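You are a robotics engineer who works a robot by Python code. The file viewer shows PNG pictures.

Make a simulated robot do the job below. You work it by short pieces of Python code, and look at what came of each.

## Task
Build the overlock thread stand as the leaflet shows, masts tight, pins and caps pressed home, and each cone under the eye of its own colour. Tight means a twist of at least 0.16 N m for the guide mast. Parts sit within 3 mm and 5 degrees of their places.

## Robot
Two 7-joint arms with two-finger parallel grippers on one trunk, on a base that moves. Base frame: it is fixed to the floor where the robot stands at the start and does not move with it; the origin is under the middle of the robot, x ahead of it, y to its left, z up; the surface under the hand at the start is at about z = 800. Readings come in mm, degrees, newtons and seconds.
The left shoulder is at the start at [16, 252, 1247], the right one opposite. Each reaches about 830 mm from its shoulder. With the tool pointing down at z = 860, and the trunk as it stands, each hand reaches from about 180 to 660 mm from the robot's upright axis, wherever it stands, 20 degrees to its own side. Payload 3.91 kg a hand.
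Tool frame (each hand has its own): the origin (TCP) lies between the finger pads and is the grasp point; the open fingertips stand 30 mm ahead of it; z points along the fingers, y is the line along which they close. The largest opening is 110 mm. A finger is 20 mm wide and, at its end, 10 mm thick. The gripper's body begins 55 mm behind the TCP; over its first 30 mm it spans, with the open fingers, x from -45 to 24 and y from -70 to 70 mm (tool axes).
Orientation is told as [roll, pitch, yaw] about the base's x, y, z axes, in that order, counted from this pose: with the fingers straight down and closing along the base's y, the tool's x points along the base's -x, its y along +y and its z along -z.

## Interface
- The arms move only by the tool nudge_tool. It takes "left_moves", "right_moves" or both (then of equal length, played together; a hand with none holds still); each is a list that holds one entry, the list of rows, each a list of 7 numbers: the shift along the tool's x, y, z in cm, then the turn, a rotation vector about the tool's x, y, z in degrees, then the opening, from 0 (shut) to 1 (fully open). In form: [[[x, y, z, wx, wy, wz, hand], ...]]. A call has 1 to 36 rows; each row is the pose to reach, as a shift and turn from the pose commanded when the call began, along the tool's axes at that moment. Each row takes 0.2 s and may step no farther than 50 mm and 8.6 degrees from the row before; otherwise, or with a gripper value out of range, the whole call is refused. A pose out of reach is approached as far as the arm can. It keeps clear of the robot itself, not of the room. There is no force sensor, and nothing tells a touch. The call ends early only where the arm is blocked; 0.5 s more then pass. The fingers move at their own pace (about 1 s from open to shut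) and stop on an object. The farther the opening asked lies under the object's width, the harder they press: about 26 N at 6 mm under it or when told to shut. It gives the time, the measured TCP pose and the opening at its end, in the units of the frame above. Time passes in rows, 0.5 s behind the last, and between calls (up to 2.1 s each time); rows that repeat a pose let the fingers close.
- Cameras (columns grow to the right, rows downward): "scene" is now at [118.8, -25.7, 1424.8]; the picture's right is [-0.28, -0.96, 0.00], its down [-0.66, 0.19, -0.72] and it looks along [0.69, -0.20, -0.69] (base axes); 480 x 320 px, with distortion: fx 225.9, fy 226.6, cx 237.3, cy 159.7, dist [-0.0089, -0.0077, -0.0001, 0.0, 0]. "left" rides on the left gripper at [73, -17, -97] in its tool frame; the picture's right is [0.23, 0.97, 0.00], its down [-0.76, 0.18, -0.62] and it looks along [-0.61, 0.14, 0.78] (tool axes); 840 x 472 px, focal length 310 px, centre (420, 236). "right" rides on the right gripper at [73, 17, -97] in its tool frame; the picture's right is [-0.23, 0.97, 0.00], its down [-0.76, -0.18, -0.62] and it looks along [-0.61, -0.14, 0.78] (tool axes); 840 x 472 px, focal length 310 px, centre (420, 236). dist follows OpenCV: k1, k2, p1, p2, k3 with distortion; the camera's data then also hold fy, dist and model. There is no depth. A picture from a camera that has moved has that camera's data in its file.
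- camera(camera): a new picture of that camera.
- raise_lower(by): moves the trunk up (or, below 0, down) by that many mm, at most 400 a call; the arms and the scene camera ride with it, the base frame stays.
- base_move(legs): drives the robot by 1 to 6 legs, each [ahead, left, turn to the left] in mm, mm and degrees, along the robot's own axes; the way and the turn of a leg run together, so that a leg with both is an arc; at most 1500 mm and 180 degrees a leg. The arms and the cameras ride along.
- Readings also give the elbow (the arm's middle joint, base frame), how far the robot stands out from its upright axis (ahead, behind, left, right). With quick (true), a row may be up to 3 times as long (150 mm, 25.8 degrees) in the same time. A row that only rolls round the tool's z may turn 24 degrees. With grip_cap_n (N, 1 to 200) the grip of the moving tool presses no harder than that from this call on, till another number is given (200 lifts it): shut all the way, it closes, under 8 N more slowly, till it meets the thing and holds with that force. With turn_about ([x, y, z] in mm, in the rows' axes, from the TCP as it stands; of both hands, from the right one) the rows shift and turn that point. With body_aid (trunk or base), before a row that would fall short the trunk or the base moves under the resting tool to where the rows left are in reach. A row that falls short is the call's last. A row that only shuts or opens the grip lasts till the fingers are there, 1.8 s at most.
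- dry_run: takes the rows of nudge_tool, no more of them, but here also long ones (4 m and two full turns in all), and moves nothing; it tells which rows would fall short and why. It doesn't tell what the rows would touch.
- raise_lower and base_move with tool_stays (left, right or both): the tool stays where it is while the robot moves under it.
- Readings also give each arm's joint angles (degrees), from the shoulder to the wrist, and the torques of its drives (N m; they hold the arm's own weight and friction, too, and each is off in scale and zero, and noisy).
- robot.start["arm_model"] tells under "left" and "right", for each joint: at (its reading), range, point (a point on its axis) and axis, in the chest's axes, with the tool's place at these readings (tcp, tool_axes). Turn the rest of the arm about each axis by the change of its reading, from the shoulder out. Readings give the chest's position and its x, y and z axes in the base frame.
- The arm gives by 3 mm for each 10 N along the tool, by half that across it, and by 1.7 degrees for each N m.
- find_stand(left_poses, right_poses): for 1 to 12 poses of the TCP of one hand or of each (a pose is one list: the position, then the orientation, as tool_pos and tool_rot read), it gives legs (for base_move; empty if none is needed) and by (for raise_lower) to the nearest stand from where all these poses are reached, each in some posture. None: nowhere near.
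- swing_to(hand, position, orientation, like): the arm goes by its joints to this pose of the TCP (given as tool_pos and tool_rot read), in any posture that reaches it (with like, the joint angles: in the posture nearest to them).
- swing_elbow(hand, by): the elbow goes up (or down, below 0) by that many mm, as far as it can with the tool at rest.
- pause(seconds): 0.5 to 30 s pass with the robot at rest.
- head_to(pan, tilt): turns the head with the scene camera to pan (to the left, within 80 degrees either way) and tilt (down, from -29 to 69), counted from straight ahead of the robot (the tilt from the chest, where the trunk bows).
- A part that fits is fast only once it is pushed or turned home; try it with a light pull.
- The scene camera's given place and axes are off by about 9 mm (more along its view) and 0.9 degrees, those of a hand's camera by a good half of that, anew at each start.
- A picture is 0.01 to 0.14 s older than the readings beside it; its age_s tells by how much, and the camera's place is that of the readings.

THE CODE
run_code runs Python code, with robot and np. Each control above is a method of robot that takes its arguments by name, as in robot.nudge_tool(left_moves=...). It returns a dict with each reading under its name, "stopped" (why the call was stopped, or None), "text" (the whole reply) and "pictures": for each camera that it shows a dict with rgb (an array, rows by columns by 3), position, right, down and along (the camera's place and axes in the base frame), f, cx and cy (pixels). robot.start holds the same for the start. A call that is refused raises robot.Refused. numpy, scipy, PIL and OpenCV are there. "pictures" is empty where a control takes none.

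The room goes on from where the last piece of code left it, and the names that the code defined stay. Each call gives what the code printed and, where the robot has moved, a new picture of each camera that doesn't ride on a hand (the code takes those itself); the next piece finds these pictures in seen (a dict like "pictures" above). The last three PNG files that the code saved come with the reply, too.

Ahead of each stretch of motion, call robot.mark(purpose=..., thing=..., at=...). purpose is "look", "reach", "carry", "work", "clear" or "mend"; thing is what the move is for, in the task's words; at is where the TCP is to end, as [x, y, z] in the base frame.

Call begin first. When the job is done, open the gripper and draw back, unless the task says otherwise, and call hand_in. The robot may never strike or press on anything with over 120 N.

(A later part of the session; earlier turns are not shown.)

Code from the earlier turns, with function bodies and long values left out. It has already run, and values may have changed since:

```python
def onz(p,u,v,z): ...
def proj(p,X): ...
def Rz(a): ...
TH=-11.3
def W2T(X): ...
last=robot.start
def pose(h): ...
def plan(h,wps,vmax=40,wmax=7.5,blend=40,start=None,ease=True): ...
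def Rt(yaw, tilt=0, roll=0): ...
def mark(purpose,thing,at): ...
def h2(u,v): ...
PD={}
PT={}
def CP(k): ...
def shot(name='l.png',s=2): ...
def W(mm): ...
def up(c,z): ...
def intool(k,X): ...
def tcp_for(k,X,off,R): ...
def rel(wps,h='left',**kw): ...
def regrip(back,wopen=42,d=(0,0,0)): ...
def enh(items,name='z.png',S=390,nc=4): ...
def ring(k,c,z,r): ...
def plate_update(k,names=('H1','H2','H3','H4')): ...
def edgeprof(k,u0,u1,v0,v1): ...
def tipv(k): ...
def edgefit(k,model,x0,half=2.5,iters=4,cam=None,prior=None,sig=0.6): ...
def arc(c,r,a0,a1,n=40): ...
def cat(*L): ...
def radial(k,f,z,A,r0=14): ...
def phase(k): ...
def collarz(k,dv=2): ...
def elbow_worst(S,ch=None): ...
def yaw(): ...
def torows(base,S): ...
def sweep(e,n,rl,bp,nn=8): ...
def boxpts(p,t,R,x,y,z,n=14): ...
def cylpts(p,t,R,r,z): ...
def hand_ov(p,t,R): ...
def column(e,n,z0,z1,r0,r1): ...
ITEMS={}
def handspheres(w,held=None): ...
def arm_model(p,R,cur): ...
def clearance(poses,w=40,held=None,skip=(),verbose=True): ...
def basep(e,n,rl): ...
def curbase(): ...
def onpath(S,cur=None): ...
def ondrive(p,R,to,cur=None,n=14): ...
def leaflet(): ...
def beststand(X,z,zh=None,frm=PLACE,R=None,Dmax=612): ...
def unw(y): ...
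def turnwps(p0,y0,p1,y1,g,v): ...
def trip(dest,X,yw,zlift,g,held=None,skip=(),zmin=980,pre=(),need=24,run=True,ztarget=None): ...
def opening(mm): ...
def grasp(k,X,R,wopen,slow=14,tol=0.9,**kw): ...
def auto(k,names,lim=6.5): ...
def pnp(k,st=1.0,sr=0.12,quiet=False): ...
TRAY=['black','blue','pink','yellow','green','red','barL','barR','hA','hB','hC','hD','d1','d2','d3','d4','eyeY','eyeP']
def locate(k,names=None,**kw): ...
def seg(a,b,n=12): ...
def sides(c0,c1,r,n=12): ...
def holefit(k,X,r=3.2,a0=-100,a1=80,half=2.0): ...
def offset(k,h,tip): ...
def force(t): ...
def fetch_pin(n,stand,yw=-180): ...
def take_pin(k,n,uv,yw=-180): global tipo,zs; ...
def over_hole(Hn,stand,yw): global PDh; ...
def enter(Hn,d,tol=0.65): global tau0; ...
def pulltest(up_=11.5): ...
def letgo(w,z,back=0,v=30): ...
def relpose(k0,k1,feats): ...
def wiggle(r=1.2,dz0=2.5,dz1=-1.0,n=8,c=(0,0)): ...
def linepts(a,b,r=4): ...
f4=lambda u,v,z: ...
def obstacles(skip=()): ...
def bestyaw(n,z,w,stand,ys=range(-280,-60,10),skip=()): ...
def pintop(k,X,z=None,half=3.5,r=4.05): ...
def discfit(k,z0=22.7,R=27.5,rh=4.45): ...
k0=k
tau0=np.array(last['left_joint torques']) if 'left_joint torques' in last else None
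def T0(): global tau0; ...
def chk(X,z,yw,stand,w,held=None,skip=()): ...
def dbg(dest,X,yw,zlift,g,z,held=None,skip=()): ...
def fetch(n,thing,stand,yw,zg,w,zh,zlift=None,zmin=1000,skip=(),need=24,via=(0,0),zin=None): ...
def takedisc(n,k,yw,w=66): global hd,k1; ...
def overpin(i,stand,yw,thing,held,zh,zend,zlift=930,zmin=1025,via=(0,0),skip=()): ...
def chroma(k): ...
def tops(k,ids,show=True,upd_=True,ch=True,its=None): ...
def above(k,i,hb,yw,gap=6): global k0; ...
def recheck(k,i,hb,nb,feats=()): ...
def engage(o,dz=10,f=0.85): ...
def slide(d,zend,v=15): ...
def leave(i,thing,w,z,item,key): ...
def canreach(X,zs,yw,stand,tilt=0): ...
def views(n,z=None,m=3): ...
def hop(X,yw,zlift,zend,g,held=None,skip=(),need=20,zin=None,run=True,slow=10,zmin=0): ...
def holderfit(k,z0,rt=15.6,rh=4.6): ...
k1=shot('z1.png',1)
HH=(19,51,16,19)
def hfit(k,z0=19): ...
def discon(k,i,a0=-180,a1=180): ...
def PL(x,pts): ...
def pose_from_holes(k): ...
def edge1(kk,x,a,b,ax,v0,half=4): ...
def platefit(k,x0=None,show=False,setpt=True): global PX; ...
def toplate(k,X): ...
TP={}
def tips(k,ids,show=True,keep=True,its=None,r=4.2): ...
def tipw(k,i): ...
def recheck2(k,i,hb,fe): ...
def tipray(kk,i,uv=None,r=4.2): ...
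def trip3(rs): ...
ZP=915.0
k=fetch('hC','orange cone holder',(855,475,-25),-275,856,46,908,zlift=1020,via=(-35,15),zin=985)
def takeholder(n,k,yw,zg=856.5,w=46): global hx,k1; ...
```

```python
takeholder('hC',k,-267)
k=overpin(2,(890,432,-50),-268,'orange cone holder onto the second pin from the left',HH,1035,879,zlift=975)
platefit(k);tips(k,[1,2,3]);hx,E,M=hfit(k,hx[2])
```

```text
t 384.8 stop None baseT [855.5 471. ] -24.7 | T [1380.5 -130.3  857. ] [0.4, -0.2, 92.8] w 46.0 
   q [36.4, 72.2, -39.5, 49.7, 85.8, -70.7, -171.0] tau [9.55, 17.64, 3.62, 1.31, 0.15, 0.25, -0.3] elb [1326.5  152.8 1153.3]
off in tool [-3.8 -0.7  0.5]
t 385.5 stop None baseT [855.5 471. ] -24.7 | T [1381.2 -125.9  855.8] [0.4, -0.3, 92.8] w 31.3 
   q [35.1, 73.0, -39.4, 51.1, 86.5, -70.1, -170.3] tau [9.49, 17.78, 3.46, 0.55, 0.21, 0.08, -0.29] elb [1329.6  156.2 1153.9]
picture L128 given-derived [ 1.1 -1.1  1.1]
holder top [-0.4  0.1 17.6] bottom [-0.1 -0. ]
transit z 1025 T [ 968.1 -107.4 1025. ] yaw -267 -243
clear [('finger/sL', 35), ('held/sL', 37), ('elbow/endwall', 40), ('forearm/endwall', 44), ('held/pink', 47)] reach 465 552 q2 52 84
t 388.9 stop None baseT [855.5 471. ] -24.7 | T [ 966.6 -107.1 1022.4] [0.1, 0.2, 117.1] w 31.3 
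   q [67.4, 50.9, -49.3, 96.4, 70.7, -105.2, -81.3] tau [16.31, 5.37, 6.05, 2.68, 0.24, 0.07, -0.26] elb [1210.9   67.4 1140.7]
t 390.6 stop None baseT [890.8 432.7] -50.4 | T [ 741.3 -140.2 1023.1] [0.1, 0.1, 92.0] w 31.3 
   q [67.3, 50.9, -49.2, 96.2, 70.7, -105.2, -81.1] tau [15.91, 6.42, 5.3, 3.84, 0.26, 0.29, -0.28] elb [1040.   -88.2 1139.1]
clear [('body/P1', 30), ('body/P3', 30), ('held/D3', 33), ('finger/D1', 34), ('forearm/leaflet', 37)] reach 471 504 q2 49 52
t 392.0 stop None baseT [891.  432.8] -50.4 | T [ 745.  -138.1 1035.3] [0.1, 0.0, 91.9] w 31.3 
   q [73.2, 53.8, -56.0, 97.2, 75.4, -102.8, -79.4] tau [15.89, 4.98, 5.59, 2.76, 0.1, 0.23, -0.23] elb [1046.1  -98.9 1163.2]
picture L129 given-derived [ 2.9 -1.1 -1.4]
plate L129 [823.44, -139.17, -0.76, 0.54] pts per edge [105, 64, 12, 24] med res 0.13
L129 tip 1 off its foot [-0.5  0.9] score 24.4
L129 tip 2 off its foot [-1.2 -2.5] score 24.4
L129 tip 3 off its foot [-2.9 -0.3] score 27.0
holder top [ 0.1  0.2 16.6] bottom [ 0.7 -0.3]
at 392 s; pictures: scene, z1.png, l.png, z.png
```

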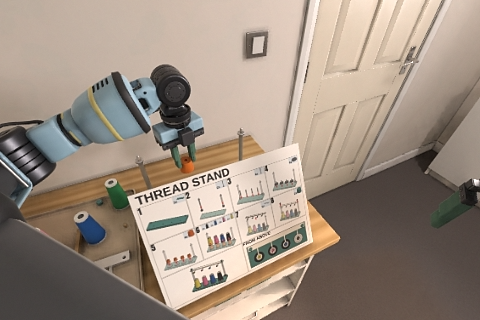

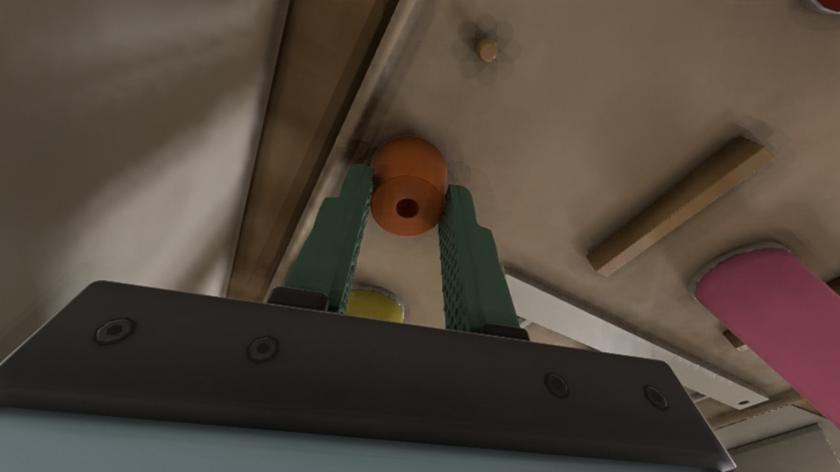

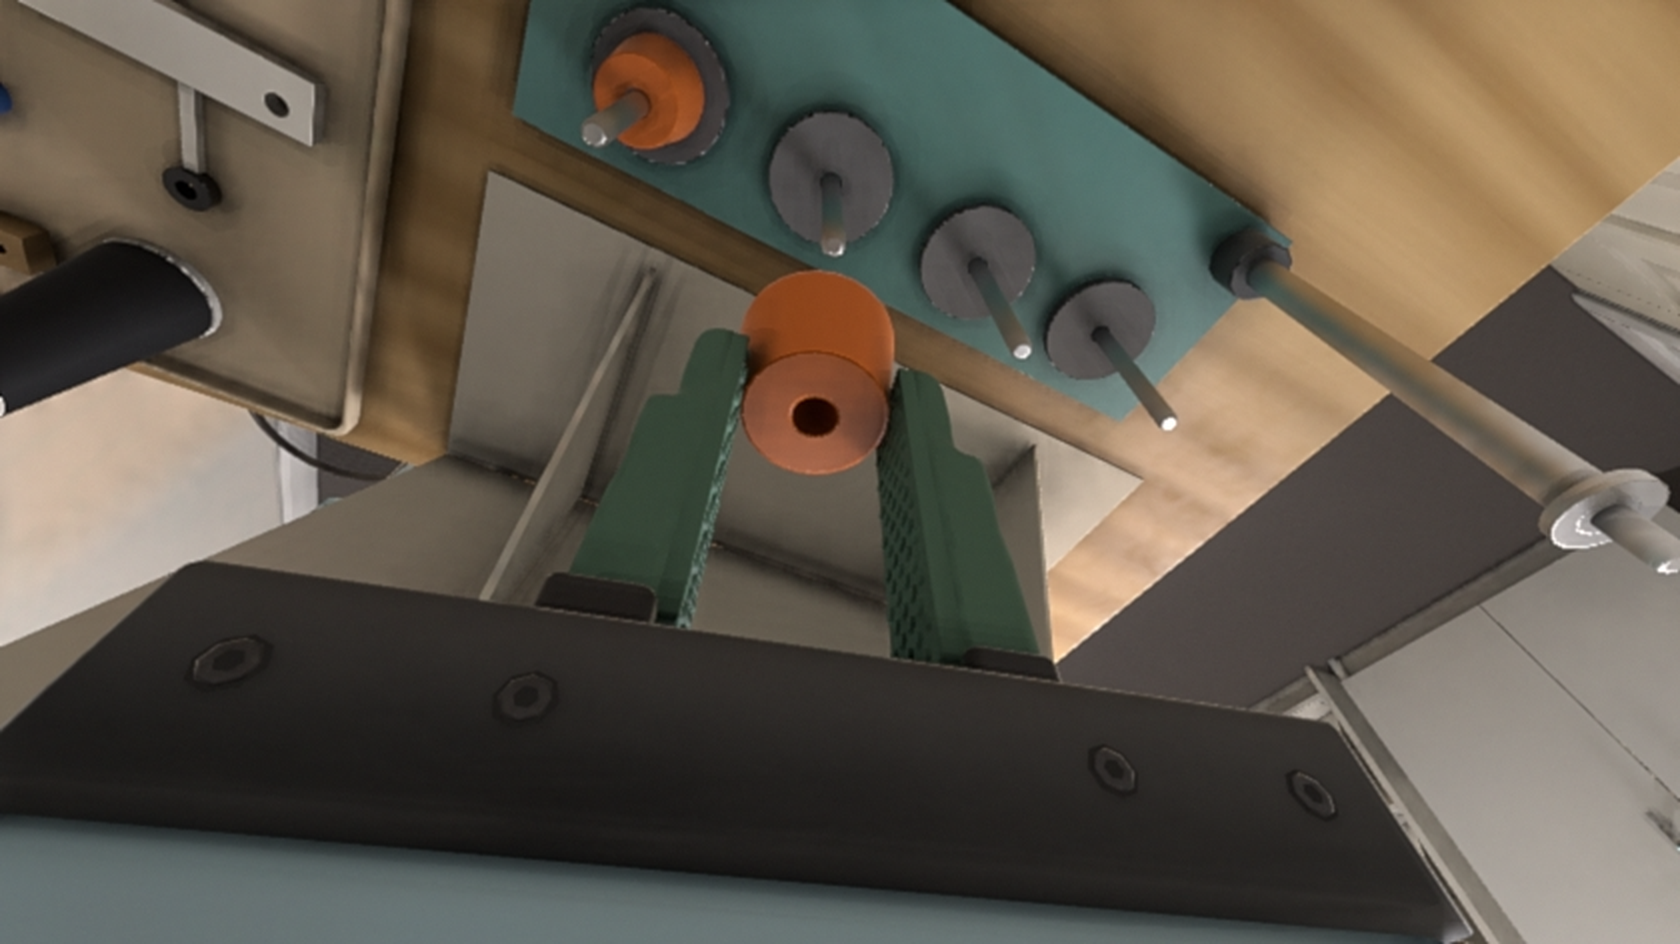

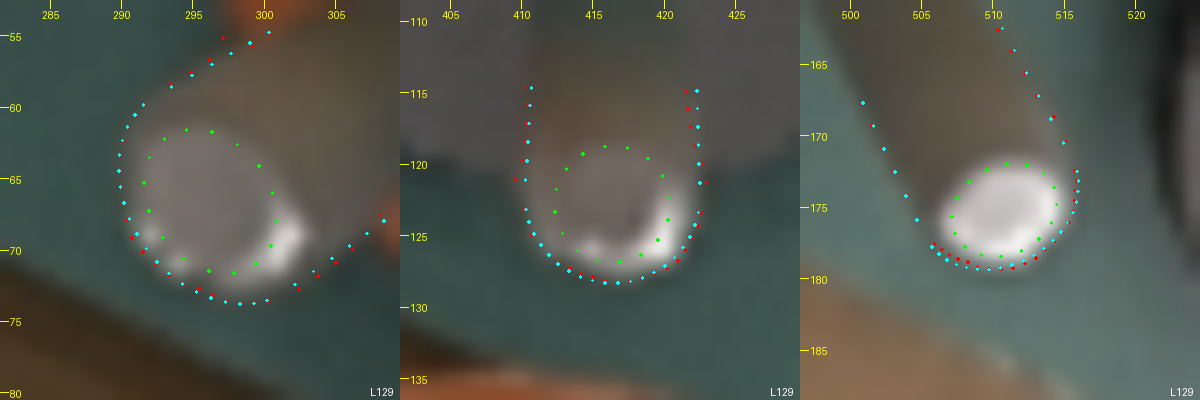

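```python
for i in(1,2,3): PT['T%d'%i]=tipw(k,i)
hb=np.array([0.5,-0.25,49.0])
k=above(k,2,hb,-268)
fe=[(*proj(CP(k0),PT['T1']),ZP,8),(*proj(CP(k0),PT['T3']),ZP,8),(*h2(975,215),829,12),(*h2(489,171),802,8),(*h2(514,115),819.6,7),(*h2(1141,481),802,8),(*h2(1105,290),829,12)]
o=recheck2(k,2,hb,fe)
```

```text
t 393.5 stop None baseT [891.  432.8] -50.4 | T [ 743.1 -140.3  970. ] [0.1, 0.1, 91.9] w 31.3 
   q [67.3, 52.9, -58.1, 94.8, 70.9, -95.5, -81.0] tau [15.59, 5.88, 5.32, 3.36, 0.14, 0.21, -0.22] elb [1048.   -91.2 1138.7]
picture L130 given-derived [ 2.4 -0.1  0.8]
    [296.  67.] 0.9 [ 1.3 -3.1]
    [511. 175.] 0.94 [ 0.8 -2.1]
    [487. 107.] 0.96 [ 0.8 -1.8]
    [244.  85.] 0.98 [ 0.  -1.5]
    [257.  57.] 0.92 [ 0.8 -1.4]
    [570. 240.] 0.91 [ 0.9 -0.9]
    [552. 145.] 0.97 [ 0.4 -1.6]
relpose L130 7 [0.22, 1.35, 0.89, -0.07, 0.0, -0.02] res 0.63
plate L130 [823.36, -140.33, -0.76, -0.69] pts per edge [71, 66, 13, 24] med res 0.12
offset by patches [-1.1 -1.1 -6.9] by plate [-1.2 -0.9 -6.7]
at 394 s; pictures: scene, l.png
```

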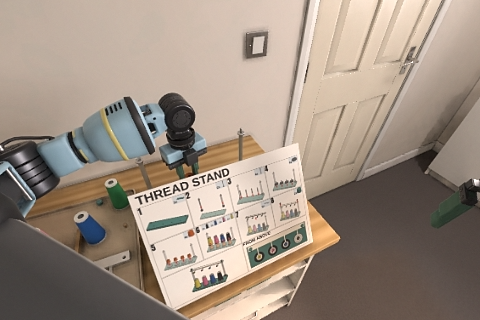

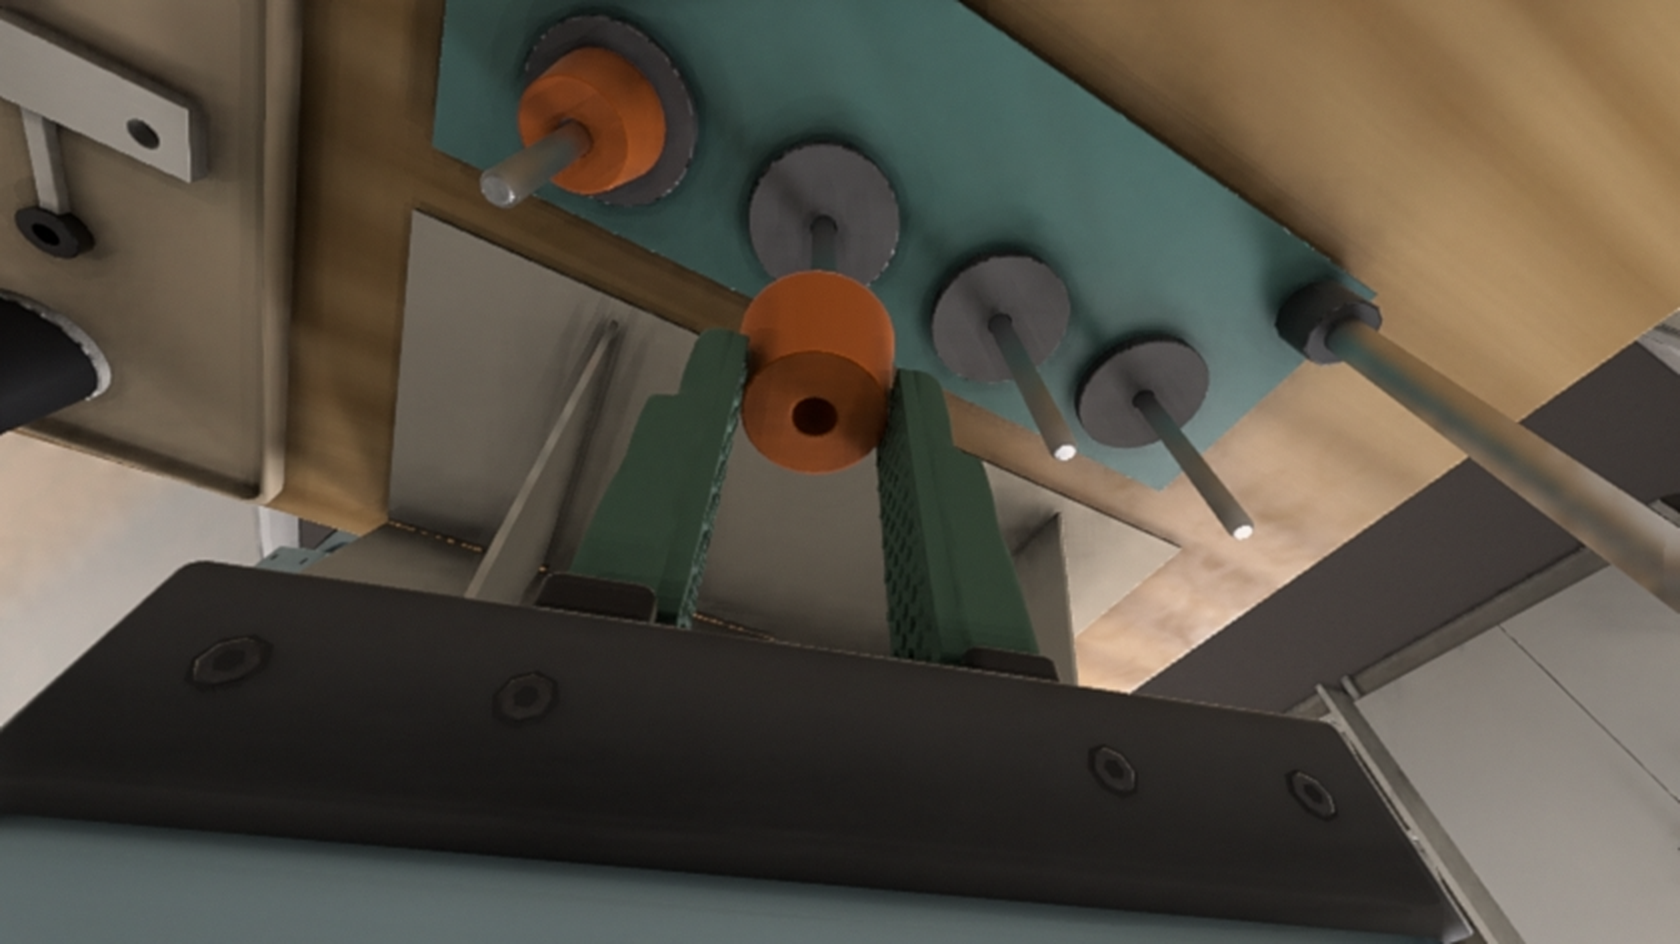

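```python
def tofoot(k,i,zb): return offset(k,intool(k,up(PT['H%d'%i],pose('left')[0][2]-zb)),hb)
def holder_down(i,o,f=0.8):
    global k,hx
    k,F=engage(o,dz=-o[2]+6,f=f);z0=hx[2]
    x,E,M=hfit(k,z0);platefit(k);d=tofoot(k,i,hb[2]);print('to foot',d)
    if F[2]<-3 or x[2]<z0-1.6: raise RuntimeError('touch')
    z=pose('left')[0][2];dz=hb[2]+858-z
    rel([((.9*d[0],.9*d[1],-14),0.0,5),((.9*d[0],.9*d[1],dz+8),0.0,12),((.9*d[0],.9*d[1],dz),0.0,8)])
    k=shot();x,E,M=hfit(k,z0);platefit(k);d=tofoot(k,i,hb[2]);print('to foot',d);return d
d=holder_down(2,o)
```

```text
t 395.0 stop None baseT [891.  432.8] -50.4 | T [ 741.1 -140.2  956.9] [0.1, 0.0, 91.9] w 31.3 
   q [66.2, 52.2, -58.6, 93.7, 70.0, -94.1, -81.4] tau [15.86, 6.39, 5.64, 3.39, 0.18, 0.27, -0.23] elb [1046.   -89.3 1134.9]
force [ 0.1 -0.2  0.8]
picture L131 given-derived [2.8 0.2 1.1]
holder top [-0.   0.1 16.9] bottom [ 0.6 -0.4]
plate L131 [823.8, -140.33, -0.73, -0.32] pts per edge [67, 65, 13, 24] med res 0.12
to foot [ 2.4  1.3 -0.3]
t 397.0 stop None baseT [891.  432.8] -50.4 | T [ 744.1 -139.4  905.3] [0.1, 0.1, 91.9] w 31.3 
   q [62.0, 51.1, -60.1, 90.6, 66.9, -88.4, -82.9] tau [15.66, 5.57, 5.22, 3.67, 0.15, 0.16, -0.26] elb [1043.9  -77.8 1117.5]
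picture L132 given-derived [ 2.1 -1.7  1.8]
holder top [-0.2 -0.  17.2] bottom [ 0.4 -0.4]
plate L132 [823.67, -139.15, -0.77, -1.91] pts per edge [43, 68, 14, 20] med res 0.13
to foot [-0.8  1.8 -1.9]
at 397 s; pictures: scene, z0.png, z.png, l.png
```

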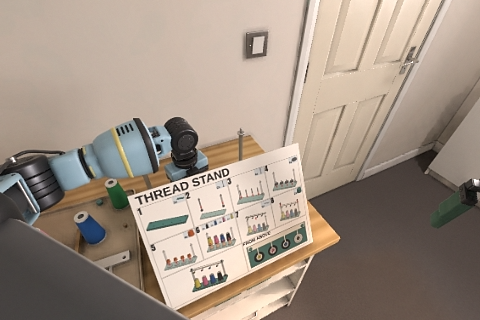

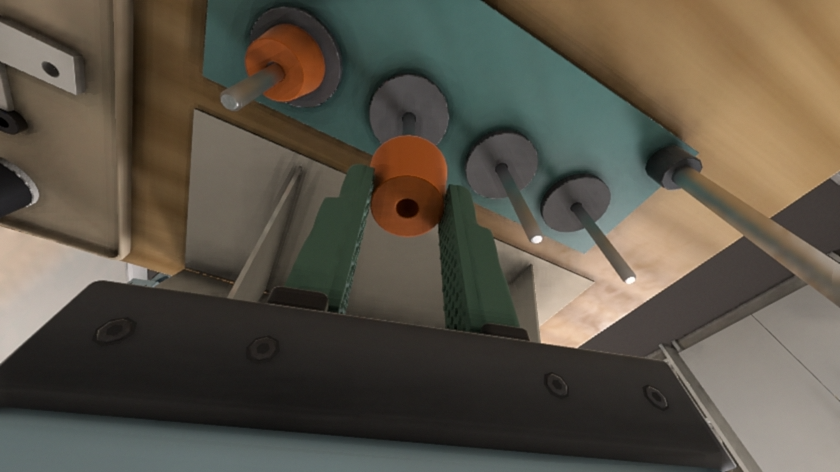

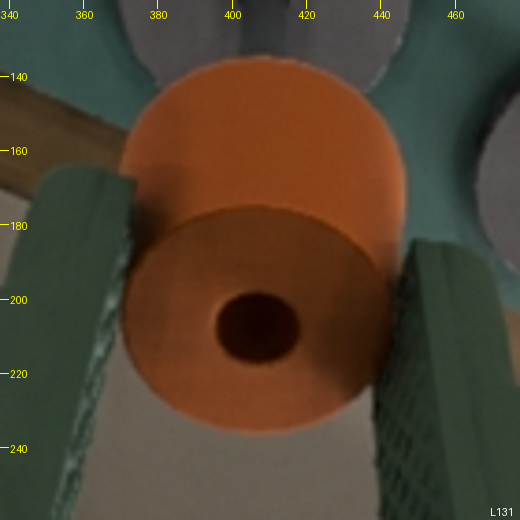

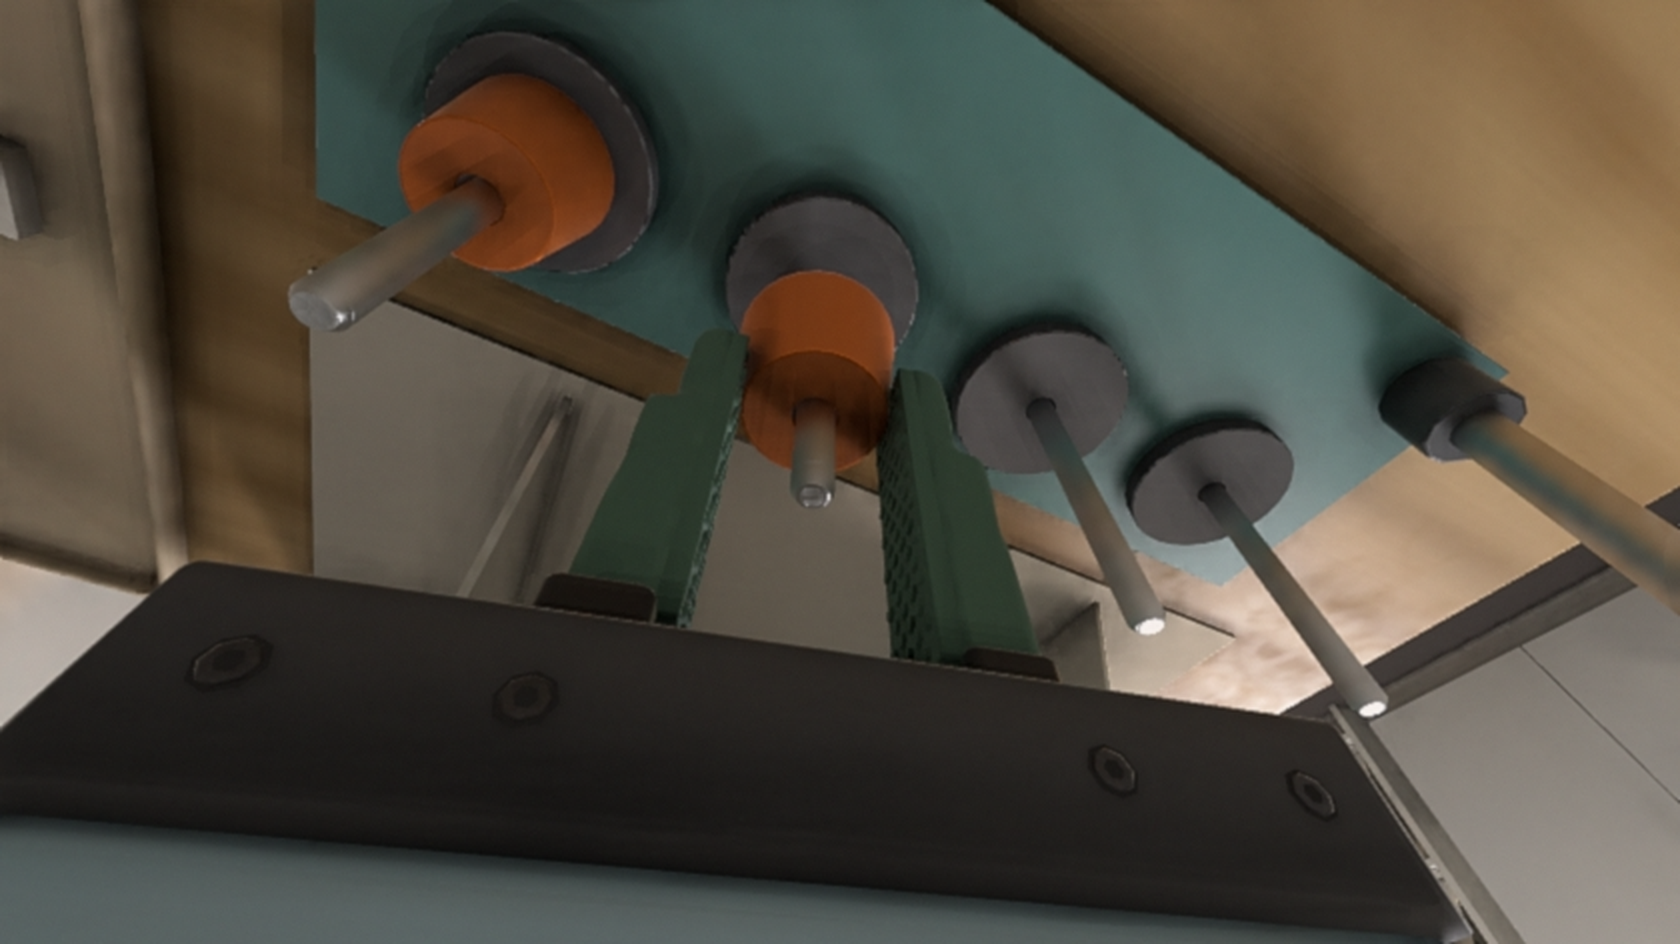

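```python
def holder_seat(i,d,f=0.75,thing=''):
    global k
    z=pose('left')[0][2]+PD[k][2]-hb[2];dz=829.2-z;T0()
    rel([((f*d[0],f*d[1],-10),0.0,6),((f*d[0],f*d[1],dz+6),0.0,10),((f*d[0],f*d[1],dz),0.0,4)])
    print('force',force(tau0));k=shot('z0.png',1);x,E,M=hfit(k,hx[2])
    mark('clear',thing,up(PT['H%d'%i],975));letgo(46,975,back=-0.5)
    ITEMS['D%d'%i]=np.array([*W2T(PT['H%d'%i])[:2],820,861,27.5,16])
    k=shot();platefit(k)
holder_seat(2,d,thing='cone holder on pin 2');tips(k,[1,2,3])
```

```text
t 398.5 stop None baseT [891.  432.8] -50.4 | T [ 742.1 -138.4  878. ] [0.1, 0.2, 91.9] w 31.3 
   q [59.8, 49.6, -61.0, 88.2, 64.9, -85.3, -83.5] tau [15.23, 6.37, 5.0, 4.21, 0.5, 0.27, -0.14] elb [1043.1  -75.2 1106.2]
force [0.5 1.  0.3]
picture L133 given-derived [ 2.4 -0.  -0. ]
holder top [ 0.3 -0.1 16.3] bottom [ 0.6 -0.6]
t 400.4 stop None baseT [890.9 432.8] -50.4 | T [ 743.6 -136.6  974.4] [-0.3, -0.2, 91.8] w 46.1 
   q [67.7, 53.0, -58.5, 95.3, 71.7, -96.1, -80.4] tau [16.87, 5.78, 5.76, 2.8, 0.17, 0.15, -0.27] elb [1049.7  -90.5 1143.1]
picture L134 given-derived [2.9 0.7 0.7]
plate L134 [823.67, -140.57, -0.77, -1.43] pts per edge [90, 63, 12, 24] med res 0.13
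L134 tip 1 off its foot [-0.7  0.7] score 26.6
L134 tip 2 off its foot [-1.7  1.5] score 25.4
L134 tip 3 off its foot [-3.  -0.4] score 19.0
at 400 s; pictures: scene, z0.png, l.png, z.png
```

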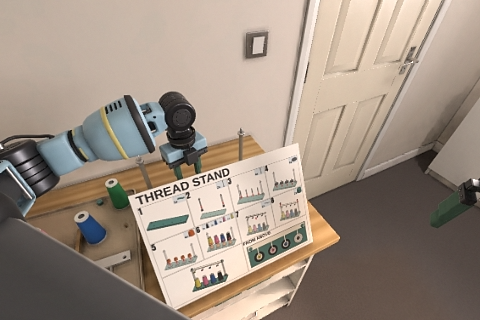

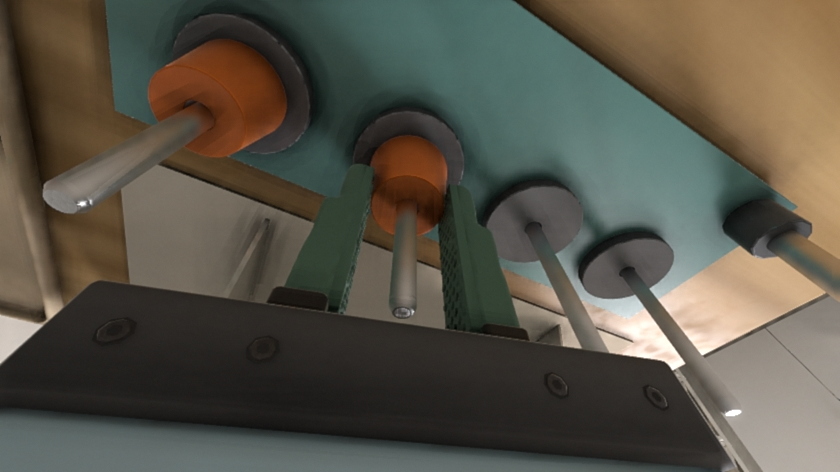

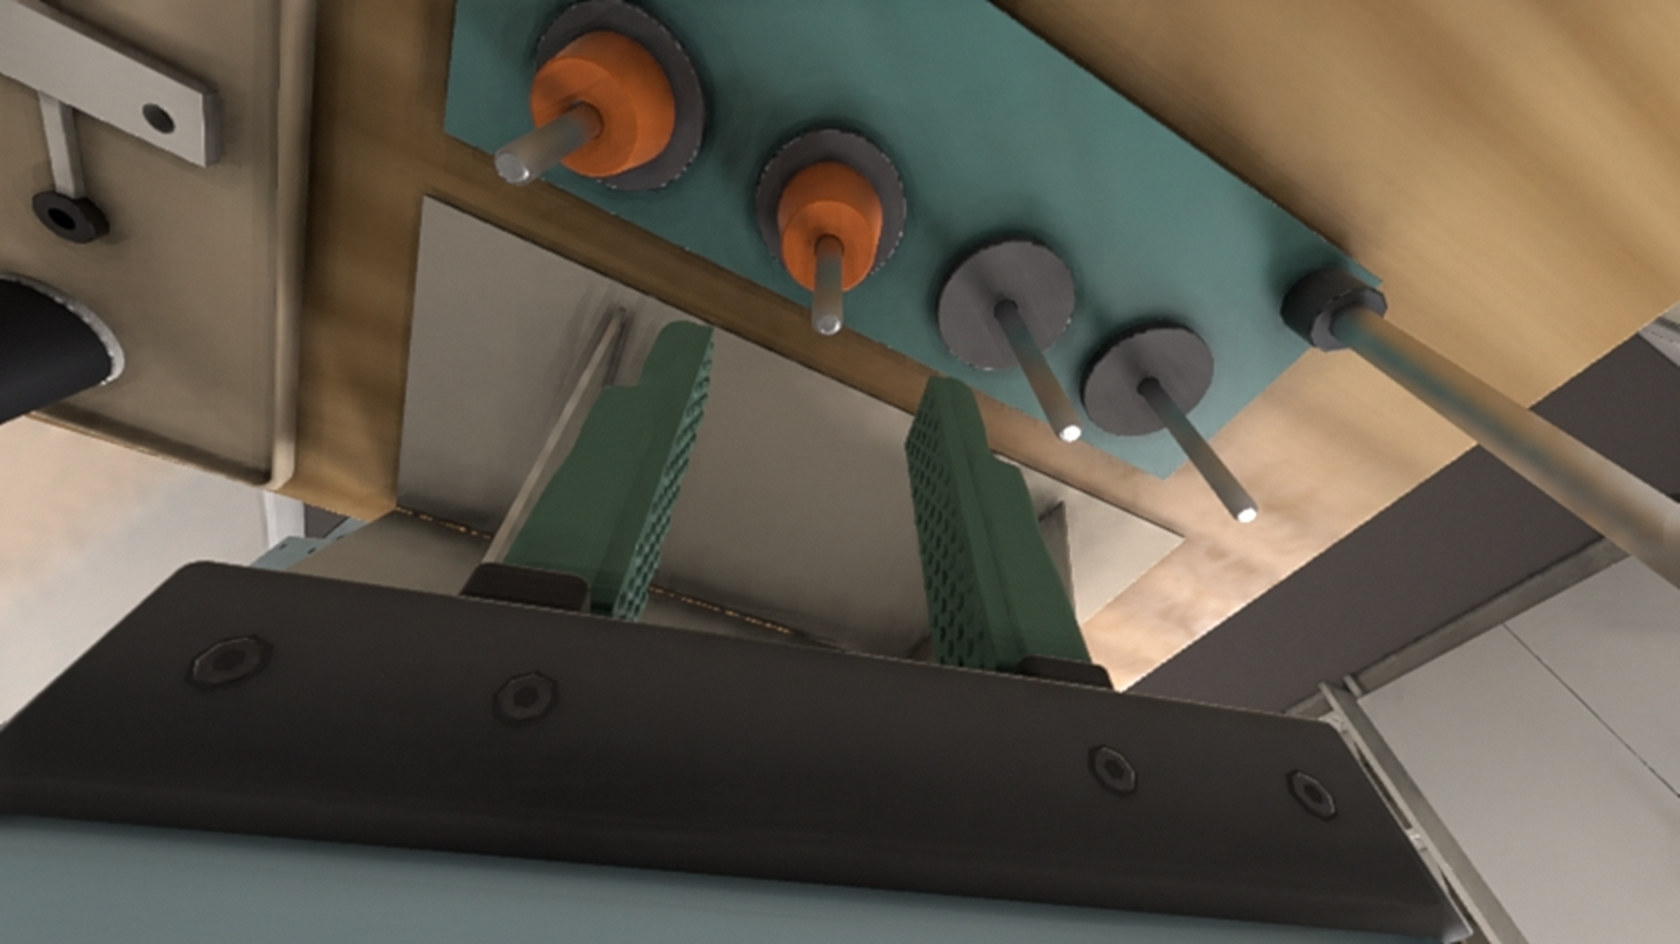

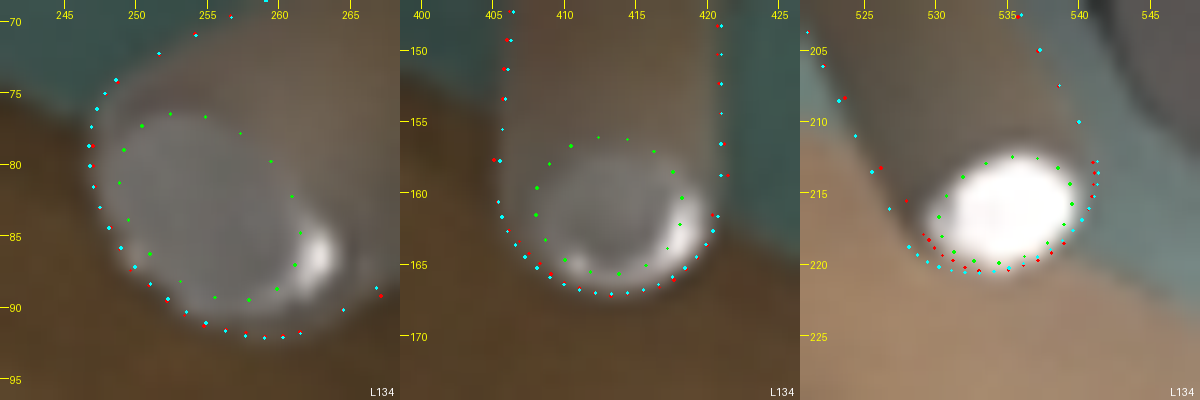

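```python
for via in ((0,0),(-20,-40),(0,-80)):
    try: trip((805,510,-9),PT['hB']+Rz(TH)@[*via,0],-272,1000,W(46),zmin=1000,run=False);print(via);break
    except RuntimeError as ex: print(via,ex)
canreach(PT['hB'],[1050,980,920,880,856],-272,(805,510,-9))
```

```text
transit z 1045 T [ 916.9 -175.  1045. ] yaw -268 -313
clear [('finger/sL', 18), ('elbow/endwall', 38), ('body/sL', 62), ('body-/leaflet', 63), ('finger/P2', 67)] reach 422 470 q2 53 80
(0, 0)
(805, 510, -9) -272 every row is in reach
at 400 s; pictures: scene
```

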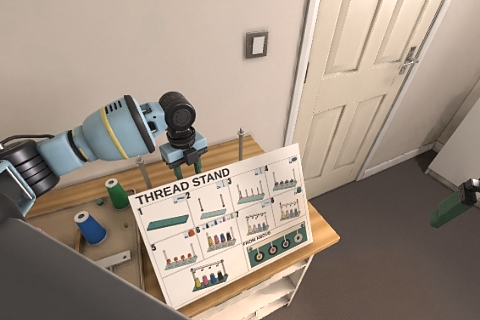

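```python
k=fetch('hB','orange cone holder',(805,510,-9),-272,856,46,908,zlift=1010,zmin=1075)
```

```text
transit z 1075 T [ 916.9 -175.  1075. ] yaw -268 -313
clear [('finger/sL', 27), ('elbow/endwall', 39), ('body-/leaflet', 62), ('forearm/endwall', 76), ('finger/P2', 76)] reach 422 472 q2 52 80
t 402.6 stop None baseT [890.9 432.8] -50.4 | T [ 918.  -176.2 1077.2] [0.1, 0.4, 46.9] w 46.1 
   q [66.5, 84.3, -50.7, 109.1, 88.6, -96.0, -137.9] tau [9.26, 8.1, 5.75, 1.12, 0.28, 0.09, -0.28] elb [1205.1  -62.6 1234. ]
t 405.0 stop None baseT [804.  508.6] -8.1 | T [1232.6   76.9 1076.7] [0.1, 0.3, 89.2] w 46.1 
   q [66.5, 84.1, -50.8, 109.1, 88.6, -96.1, -137.7] tau [10.12, 8.24, 5.51, 1.02, 0.08, 0.06, -0.19] elb [1365.5  351.7 1230.8]
clear [('finger/rim', 26), ('finger/hA', 29), ('elbow/endwall', 37), ('cam/yellow', 71), ('forearm/endwall', 73)] reach 421 470 q2 75 80
t 407.1 stop None baseT [803.8 508.7] -8.1 | T [1224.1   72.3  908.9] [-0.1, 0.2, 88.3] w 46.1 
   q [51.2, 77.5, -59.6, 102.3, 76.4, -74.7, -138.4] tau [9.85, 11.7, 5.25, 2.27, 0.18, 0.24, -0.22] elb [1357.1  338.5 1186.1]
picture L135 given-derived [ 1.1  0.7 -1.2]
pnp L135 ['hA', 'hB', 'eyeP'] [-0.09, 0.08, -0.71, 0.01, -0.04, 0.08] maxres 0.2
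hB in tool [ 1.1 -2.  69.1]
at 407 s; pictures: scene, l.png
```

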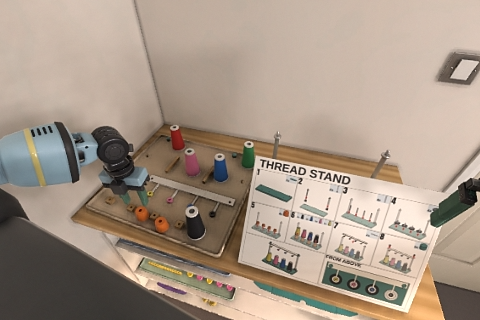

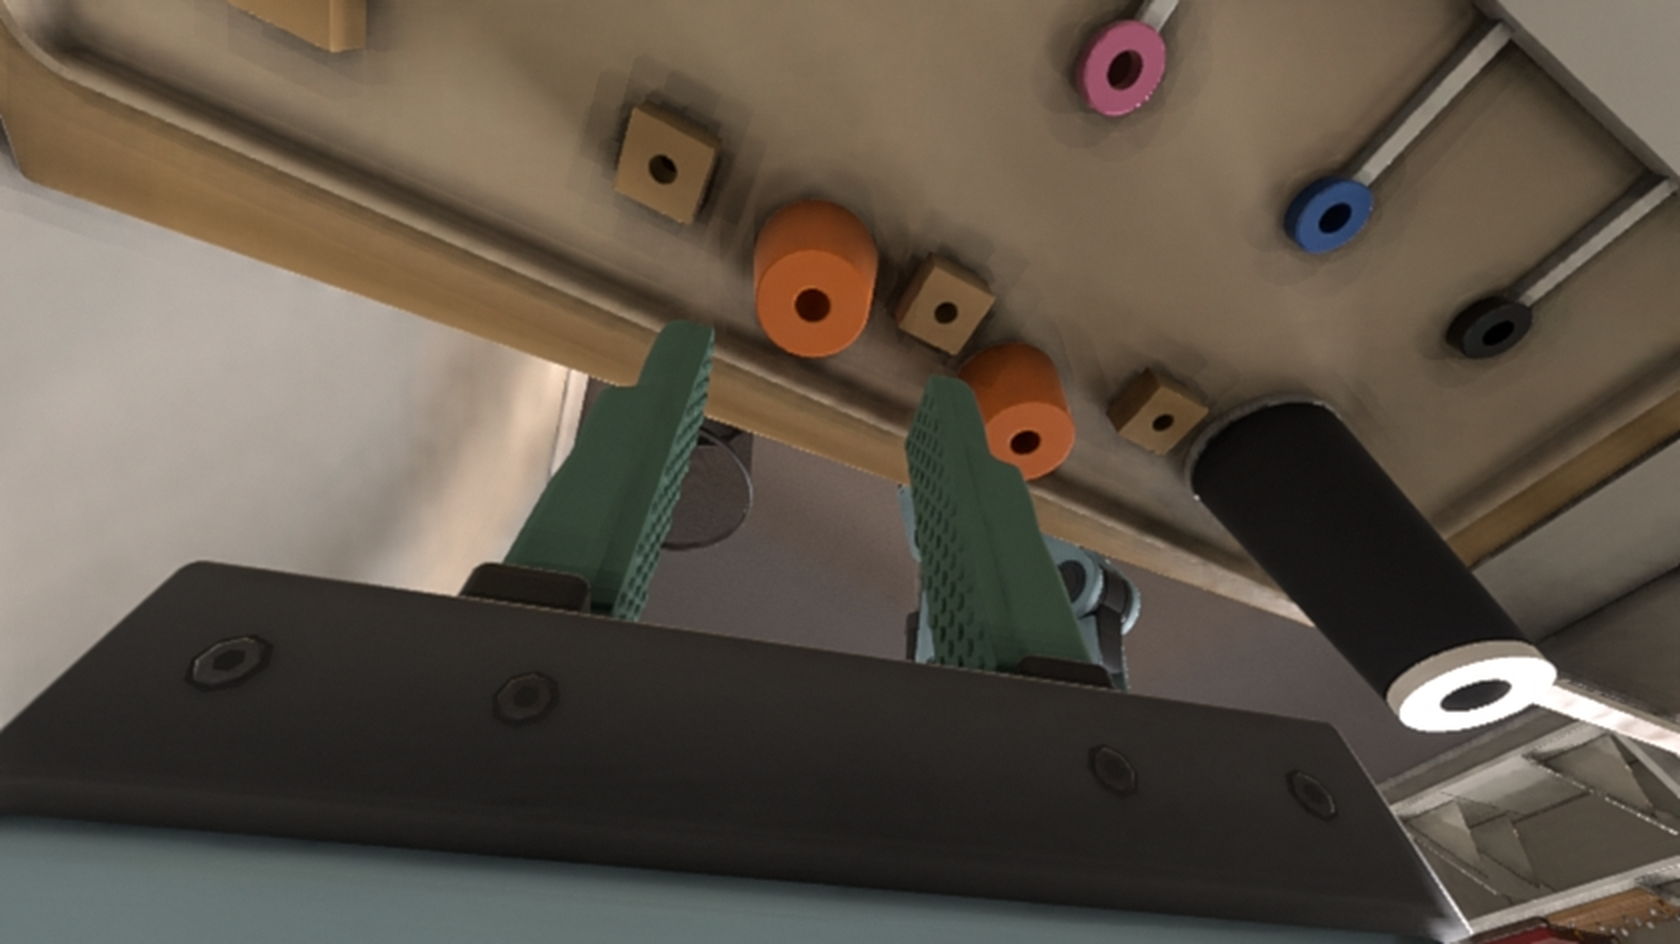

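```python
takeholder('hB',k,-272)
k=overpin(3,(880,432,-54),-270,'orange cone holder onto the second pin from the right',HH,1035,879,zlift=960,zmin=1060,via=(-3,0))
platefit(k);tips(k,[2,3,4]);hx,E,M=hfit(k,hx[2])
```

```text
t 408.6 stop None baseT [803.8 508.7] -8.1 | T [1227.2   70.1  856.2] [0.2, -0.4, 87.9] w 46.1 
   q [47.7, 73.6, -61.5, 96.4, 73.9, -69.6, -140.8] tau [10.5, 11.06, 5.38, 2.7, 0.16, 0.1, -0.22] elb [1345.3  327.6 1162.1]
off in tool [-1.2  0.6 -1. ]
t 409.4 stop None baseT [803.8 508.7] -8.1 | T [1227.1   70.2  856.3] [0.2, -0.4, 87.8] w 32.6 
   q [47.7, 73.6, -61.5, 96.4, 73.9, -69.6, -140.8] tau [10.88, 11.7, 4.99, 2.14, 0.23, 0.18, -0.24] elb [1345.3  327.6 1162.1]
picture L136 given-derived [ 2.3 -0.2 -0. ]
holder top [ 1.2 -0.  16.9] bottom [ 1.4 -0.5]
transit z 1060 T [1060.8  -45.8 1060. ] yaw -272 -224
clear [('held/sL', 36), ('elbow/endwall', 44), ('finger/sL', 46), ('body-/leaflet', 67), ('finger/leaflet', 73)] reach 437 504 q2 46 77
t 412.1 stop None baseT [803.9 508.7] -8.1 | T [1060.   -43.5 1058.7] [0.1, 0.6, 135.9] w 32.6 
   q [80.4, 47.9, -59.9, 88.7, 75.4, -104.3, -79.4] tau [17.52, 3.86, 5.55, 2.5, 0.23, 0.29, -0.33] elb [1243.9  193.6 1177.8]
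t 414.7 stop None baseT [886.9 426.8] -53.8 | T [ 668.8 -141.2 1057.4] [0.1, 0.5, 90.1] w 32.6 
   q [80.3, 47.9, -59.9, 88.6, 75.3, -104.2, -79.6] tau [17.87, 4.01, 5.38, 2.5, 0.14, 0.15, -0.28] elb [ 967.5 -106.4 1176.9]
clear [('body/P4', 29), ('body/P2', 31), ('held/D4', 32), ('finger/D2', 33), ('finger/D4', 37)] reach 504 535 q2 42 45
t 415.8 stop None baseT [886.9 426.7] -53.9 | T [ 662.1 -140.5 1034.4] [-0.2, 0.2, 90.2] w 32.6 
   q [78.5, 46.7, -60.6, 87.0, 74.1, -102.1, -80.1] tau [17.76, 3.23, 5.14, 2.5, 0.16, 0.17, -0.22] elb [ 962.2 -103.4 1172.3]
picture L137 given-derived [ 0.5 -0.3  1.3]
plate L137 [824.95, -140.51, -0.73, 0.07] pts per edge [96, 37, 0, 28] med res 0.13
L137 tip 2 off its foot [-2.1  1.7] score 19.3
L137 tip 3 off its foot [-3.1 -0.4] score 18.0
L137 tip 4 off its foot [ 1.9 -1.8] score 23.9
holder top [ 1.   0.1 17.2] bottom [ 1.8 -0.3]
at 416 s; pictures: scene, z1.png, l.png, z.png
```

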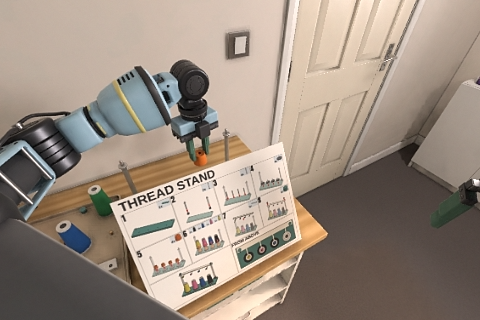

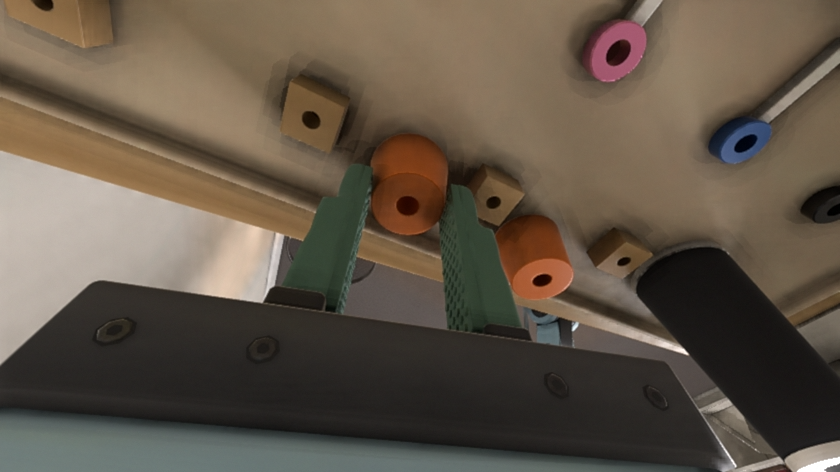

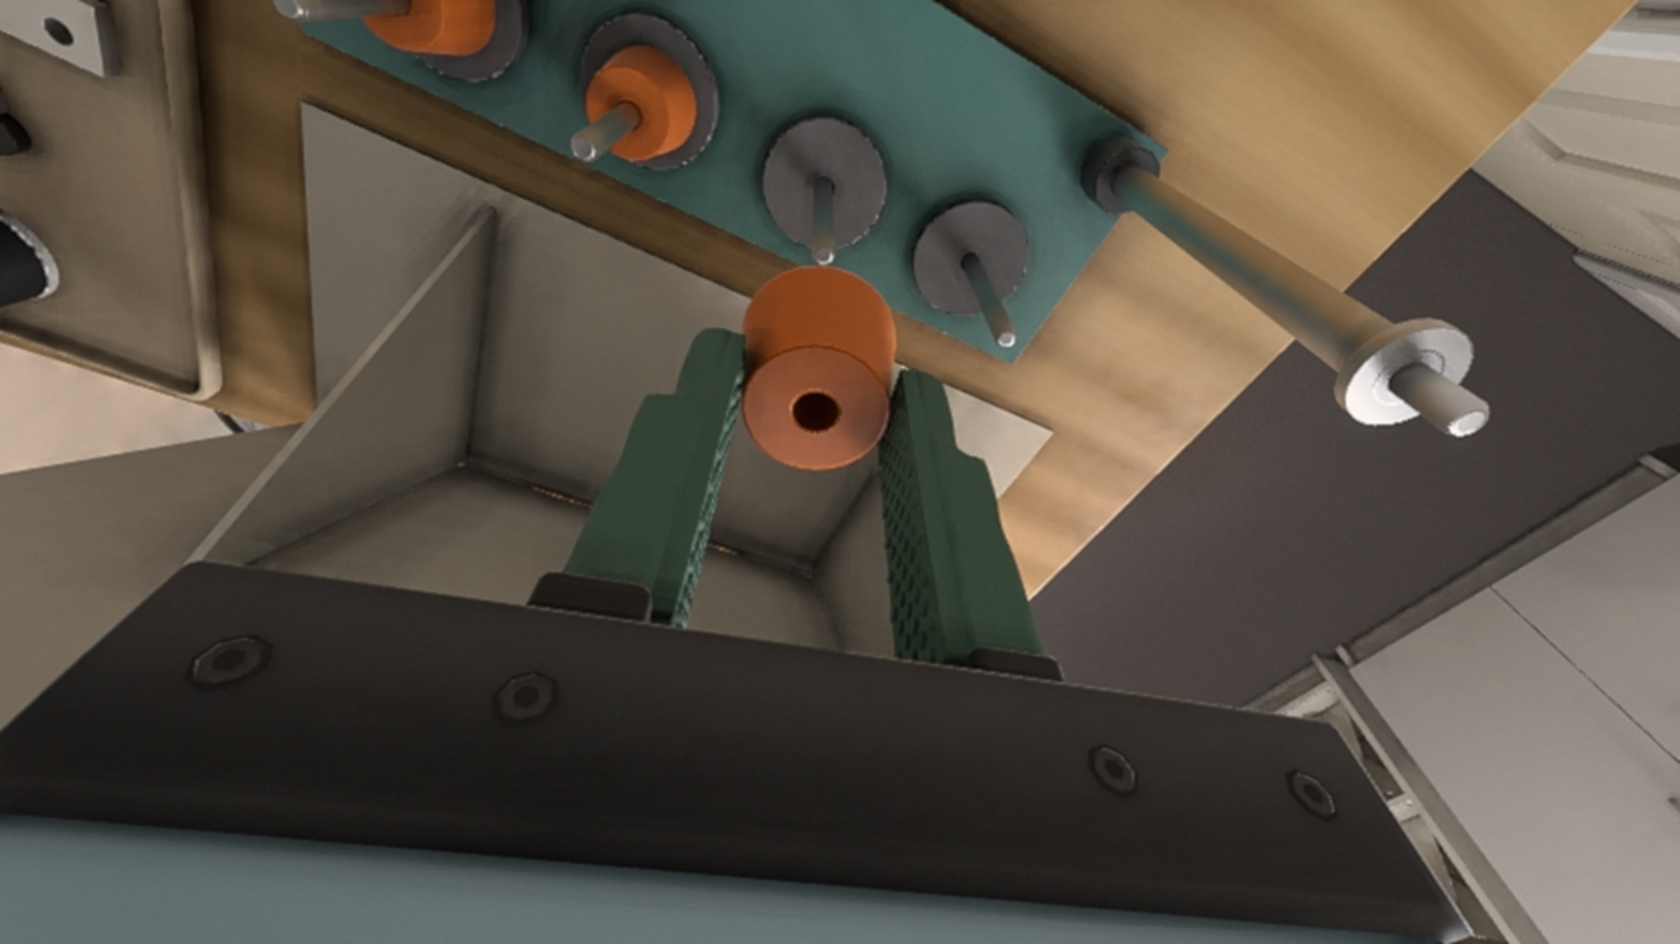

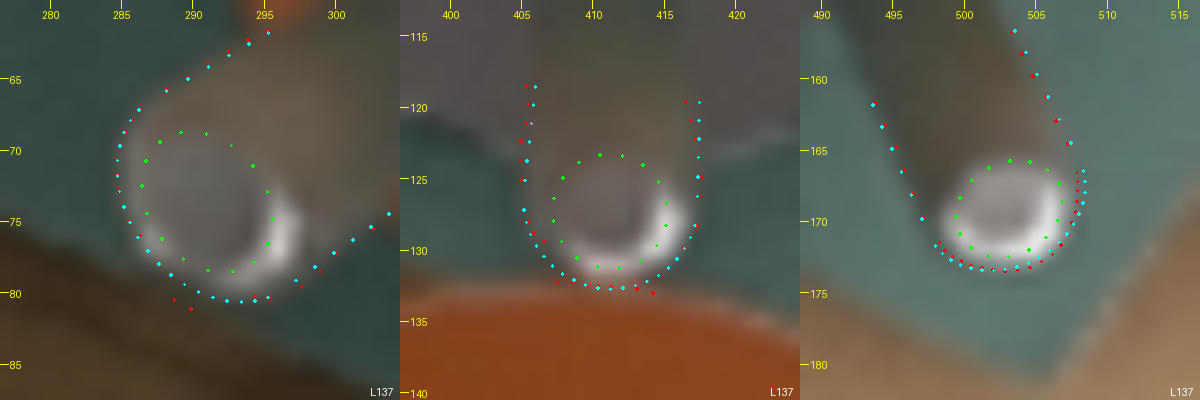

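```python
TP[3]=np.array([-3.2,-0.5])
for i in(2,3,4): PT['T%d'%i]=tipw(k,i)
hb=np.array([1.65,-0.35,49.1])
k=above(k,3,hb,-270)
fe=[(*proj(CP(k0),PT['T2']),ZP,8),(*proj(CP(k0),PT['T4']),ZP,8),(*h2(965,212),829,12),(*h2(303,101),802,8),(*h2(1051,432),802,8),(*h2(820,125),829,12)]
o=recheck2(k,3,hb,fe)
```

```text
t 417.5 stop None baseT [886.9 426.7] -53.9 | T [ 661.3 -137.   969.4] [0.2, -0.1, 90.0] w 32.6 
   q [72.3, 46.1, -62.1, 85.7, 70.5, -94.8, -80.8] tau [17.93, 4.63, 5.92, 2.87, 0.22, 0.03, -0.29] elb [ 966.6  -97.1 1142.3]
picture L138 given-derived [0.5 0.8 0.4]
    [291.  74.] 0.88 [ 0.7 -3. ]
    [503. 169.] 0.85 [ 0.1 -1.6]
    [482. 106.] 0.97 [-0.3 -1.3]
    [151.  50.] 0.98 [-1.4 -2.2]
    [525. 216.] 0.98 [ 0.2 -0.2]
    [410.  62.] 0.98 [ 0.6 -1.5]
relpose L138 6 [0.66, 1.25, 0.6, -0.1, 0.12, 0.17] res 0.64
plate L138 [824.94, -141.61, -0.81, -0.37] pts per edge [84, 34, 0, 24] med res 0.13
offset by patches [-0.3 -1.7 -5.9] by plate [ 0.  -1.3 -5.7]
at 417 s; pictures: scene, l.png
```

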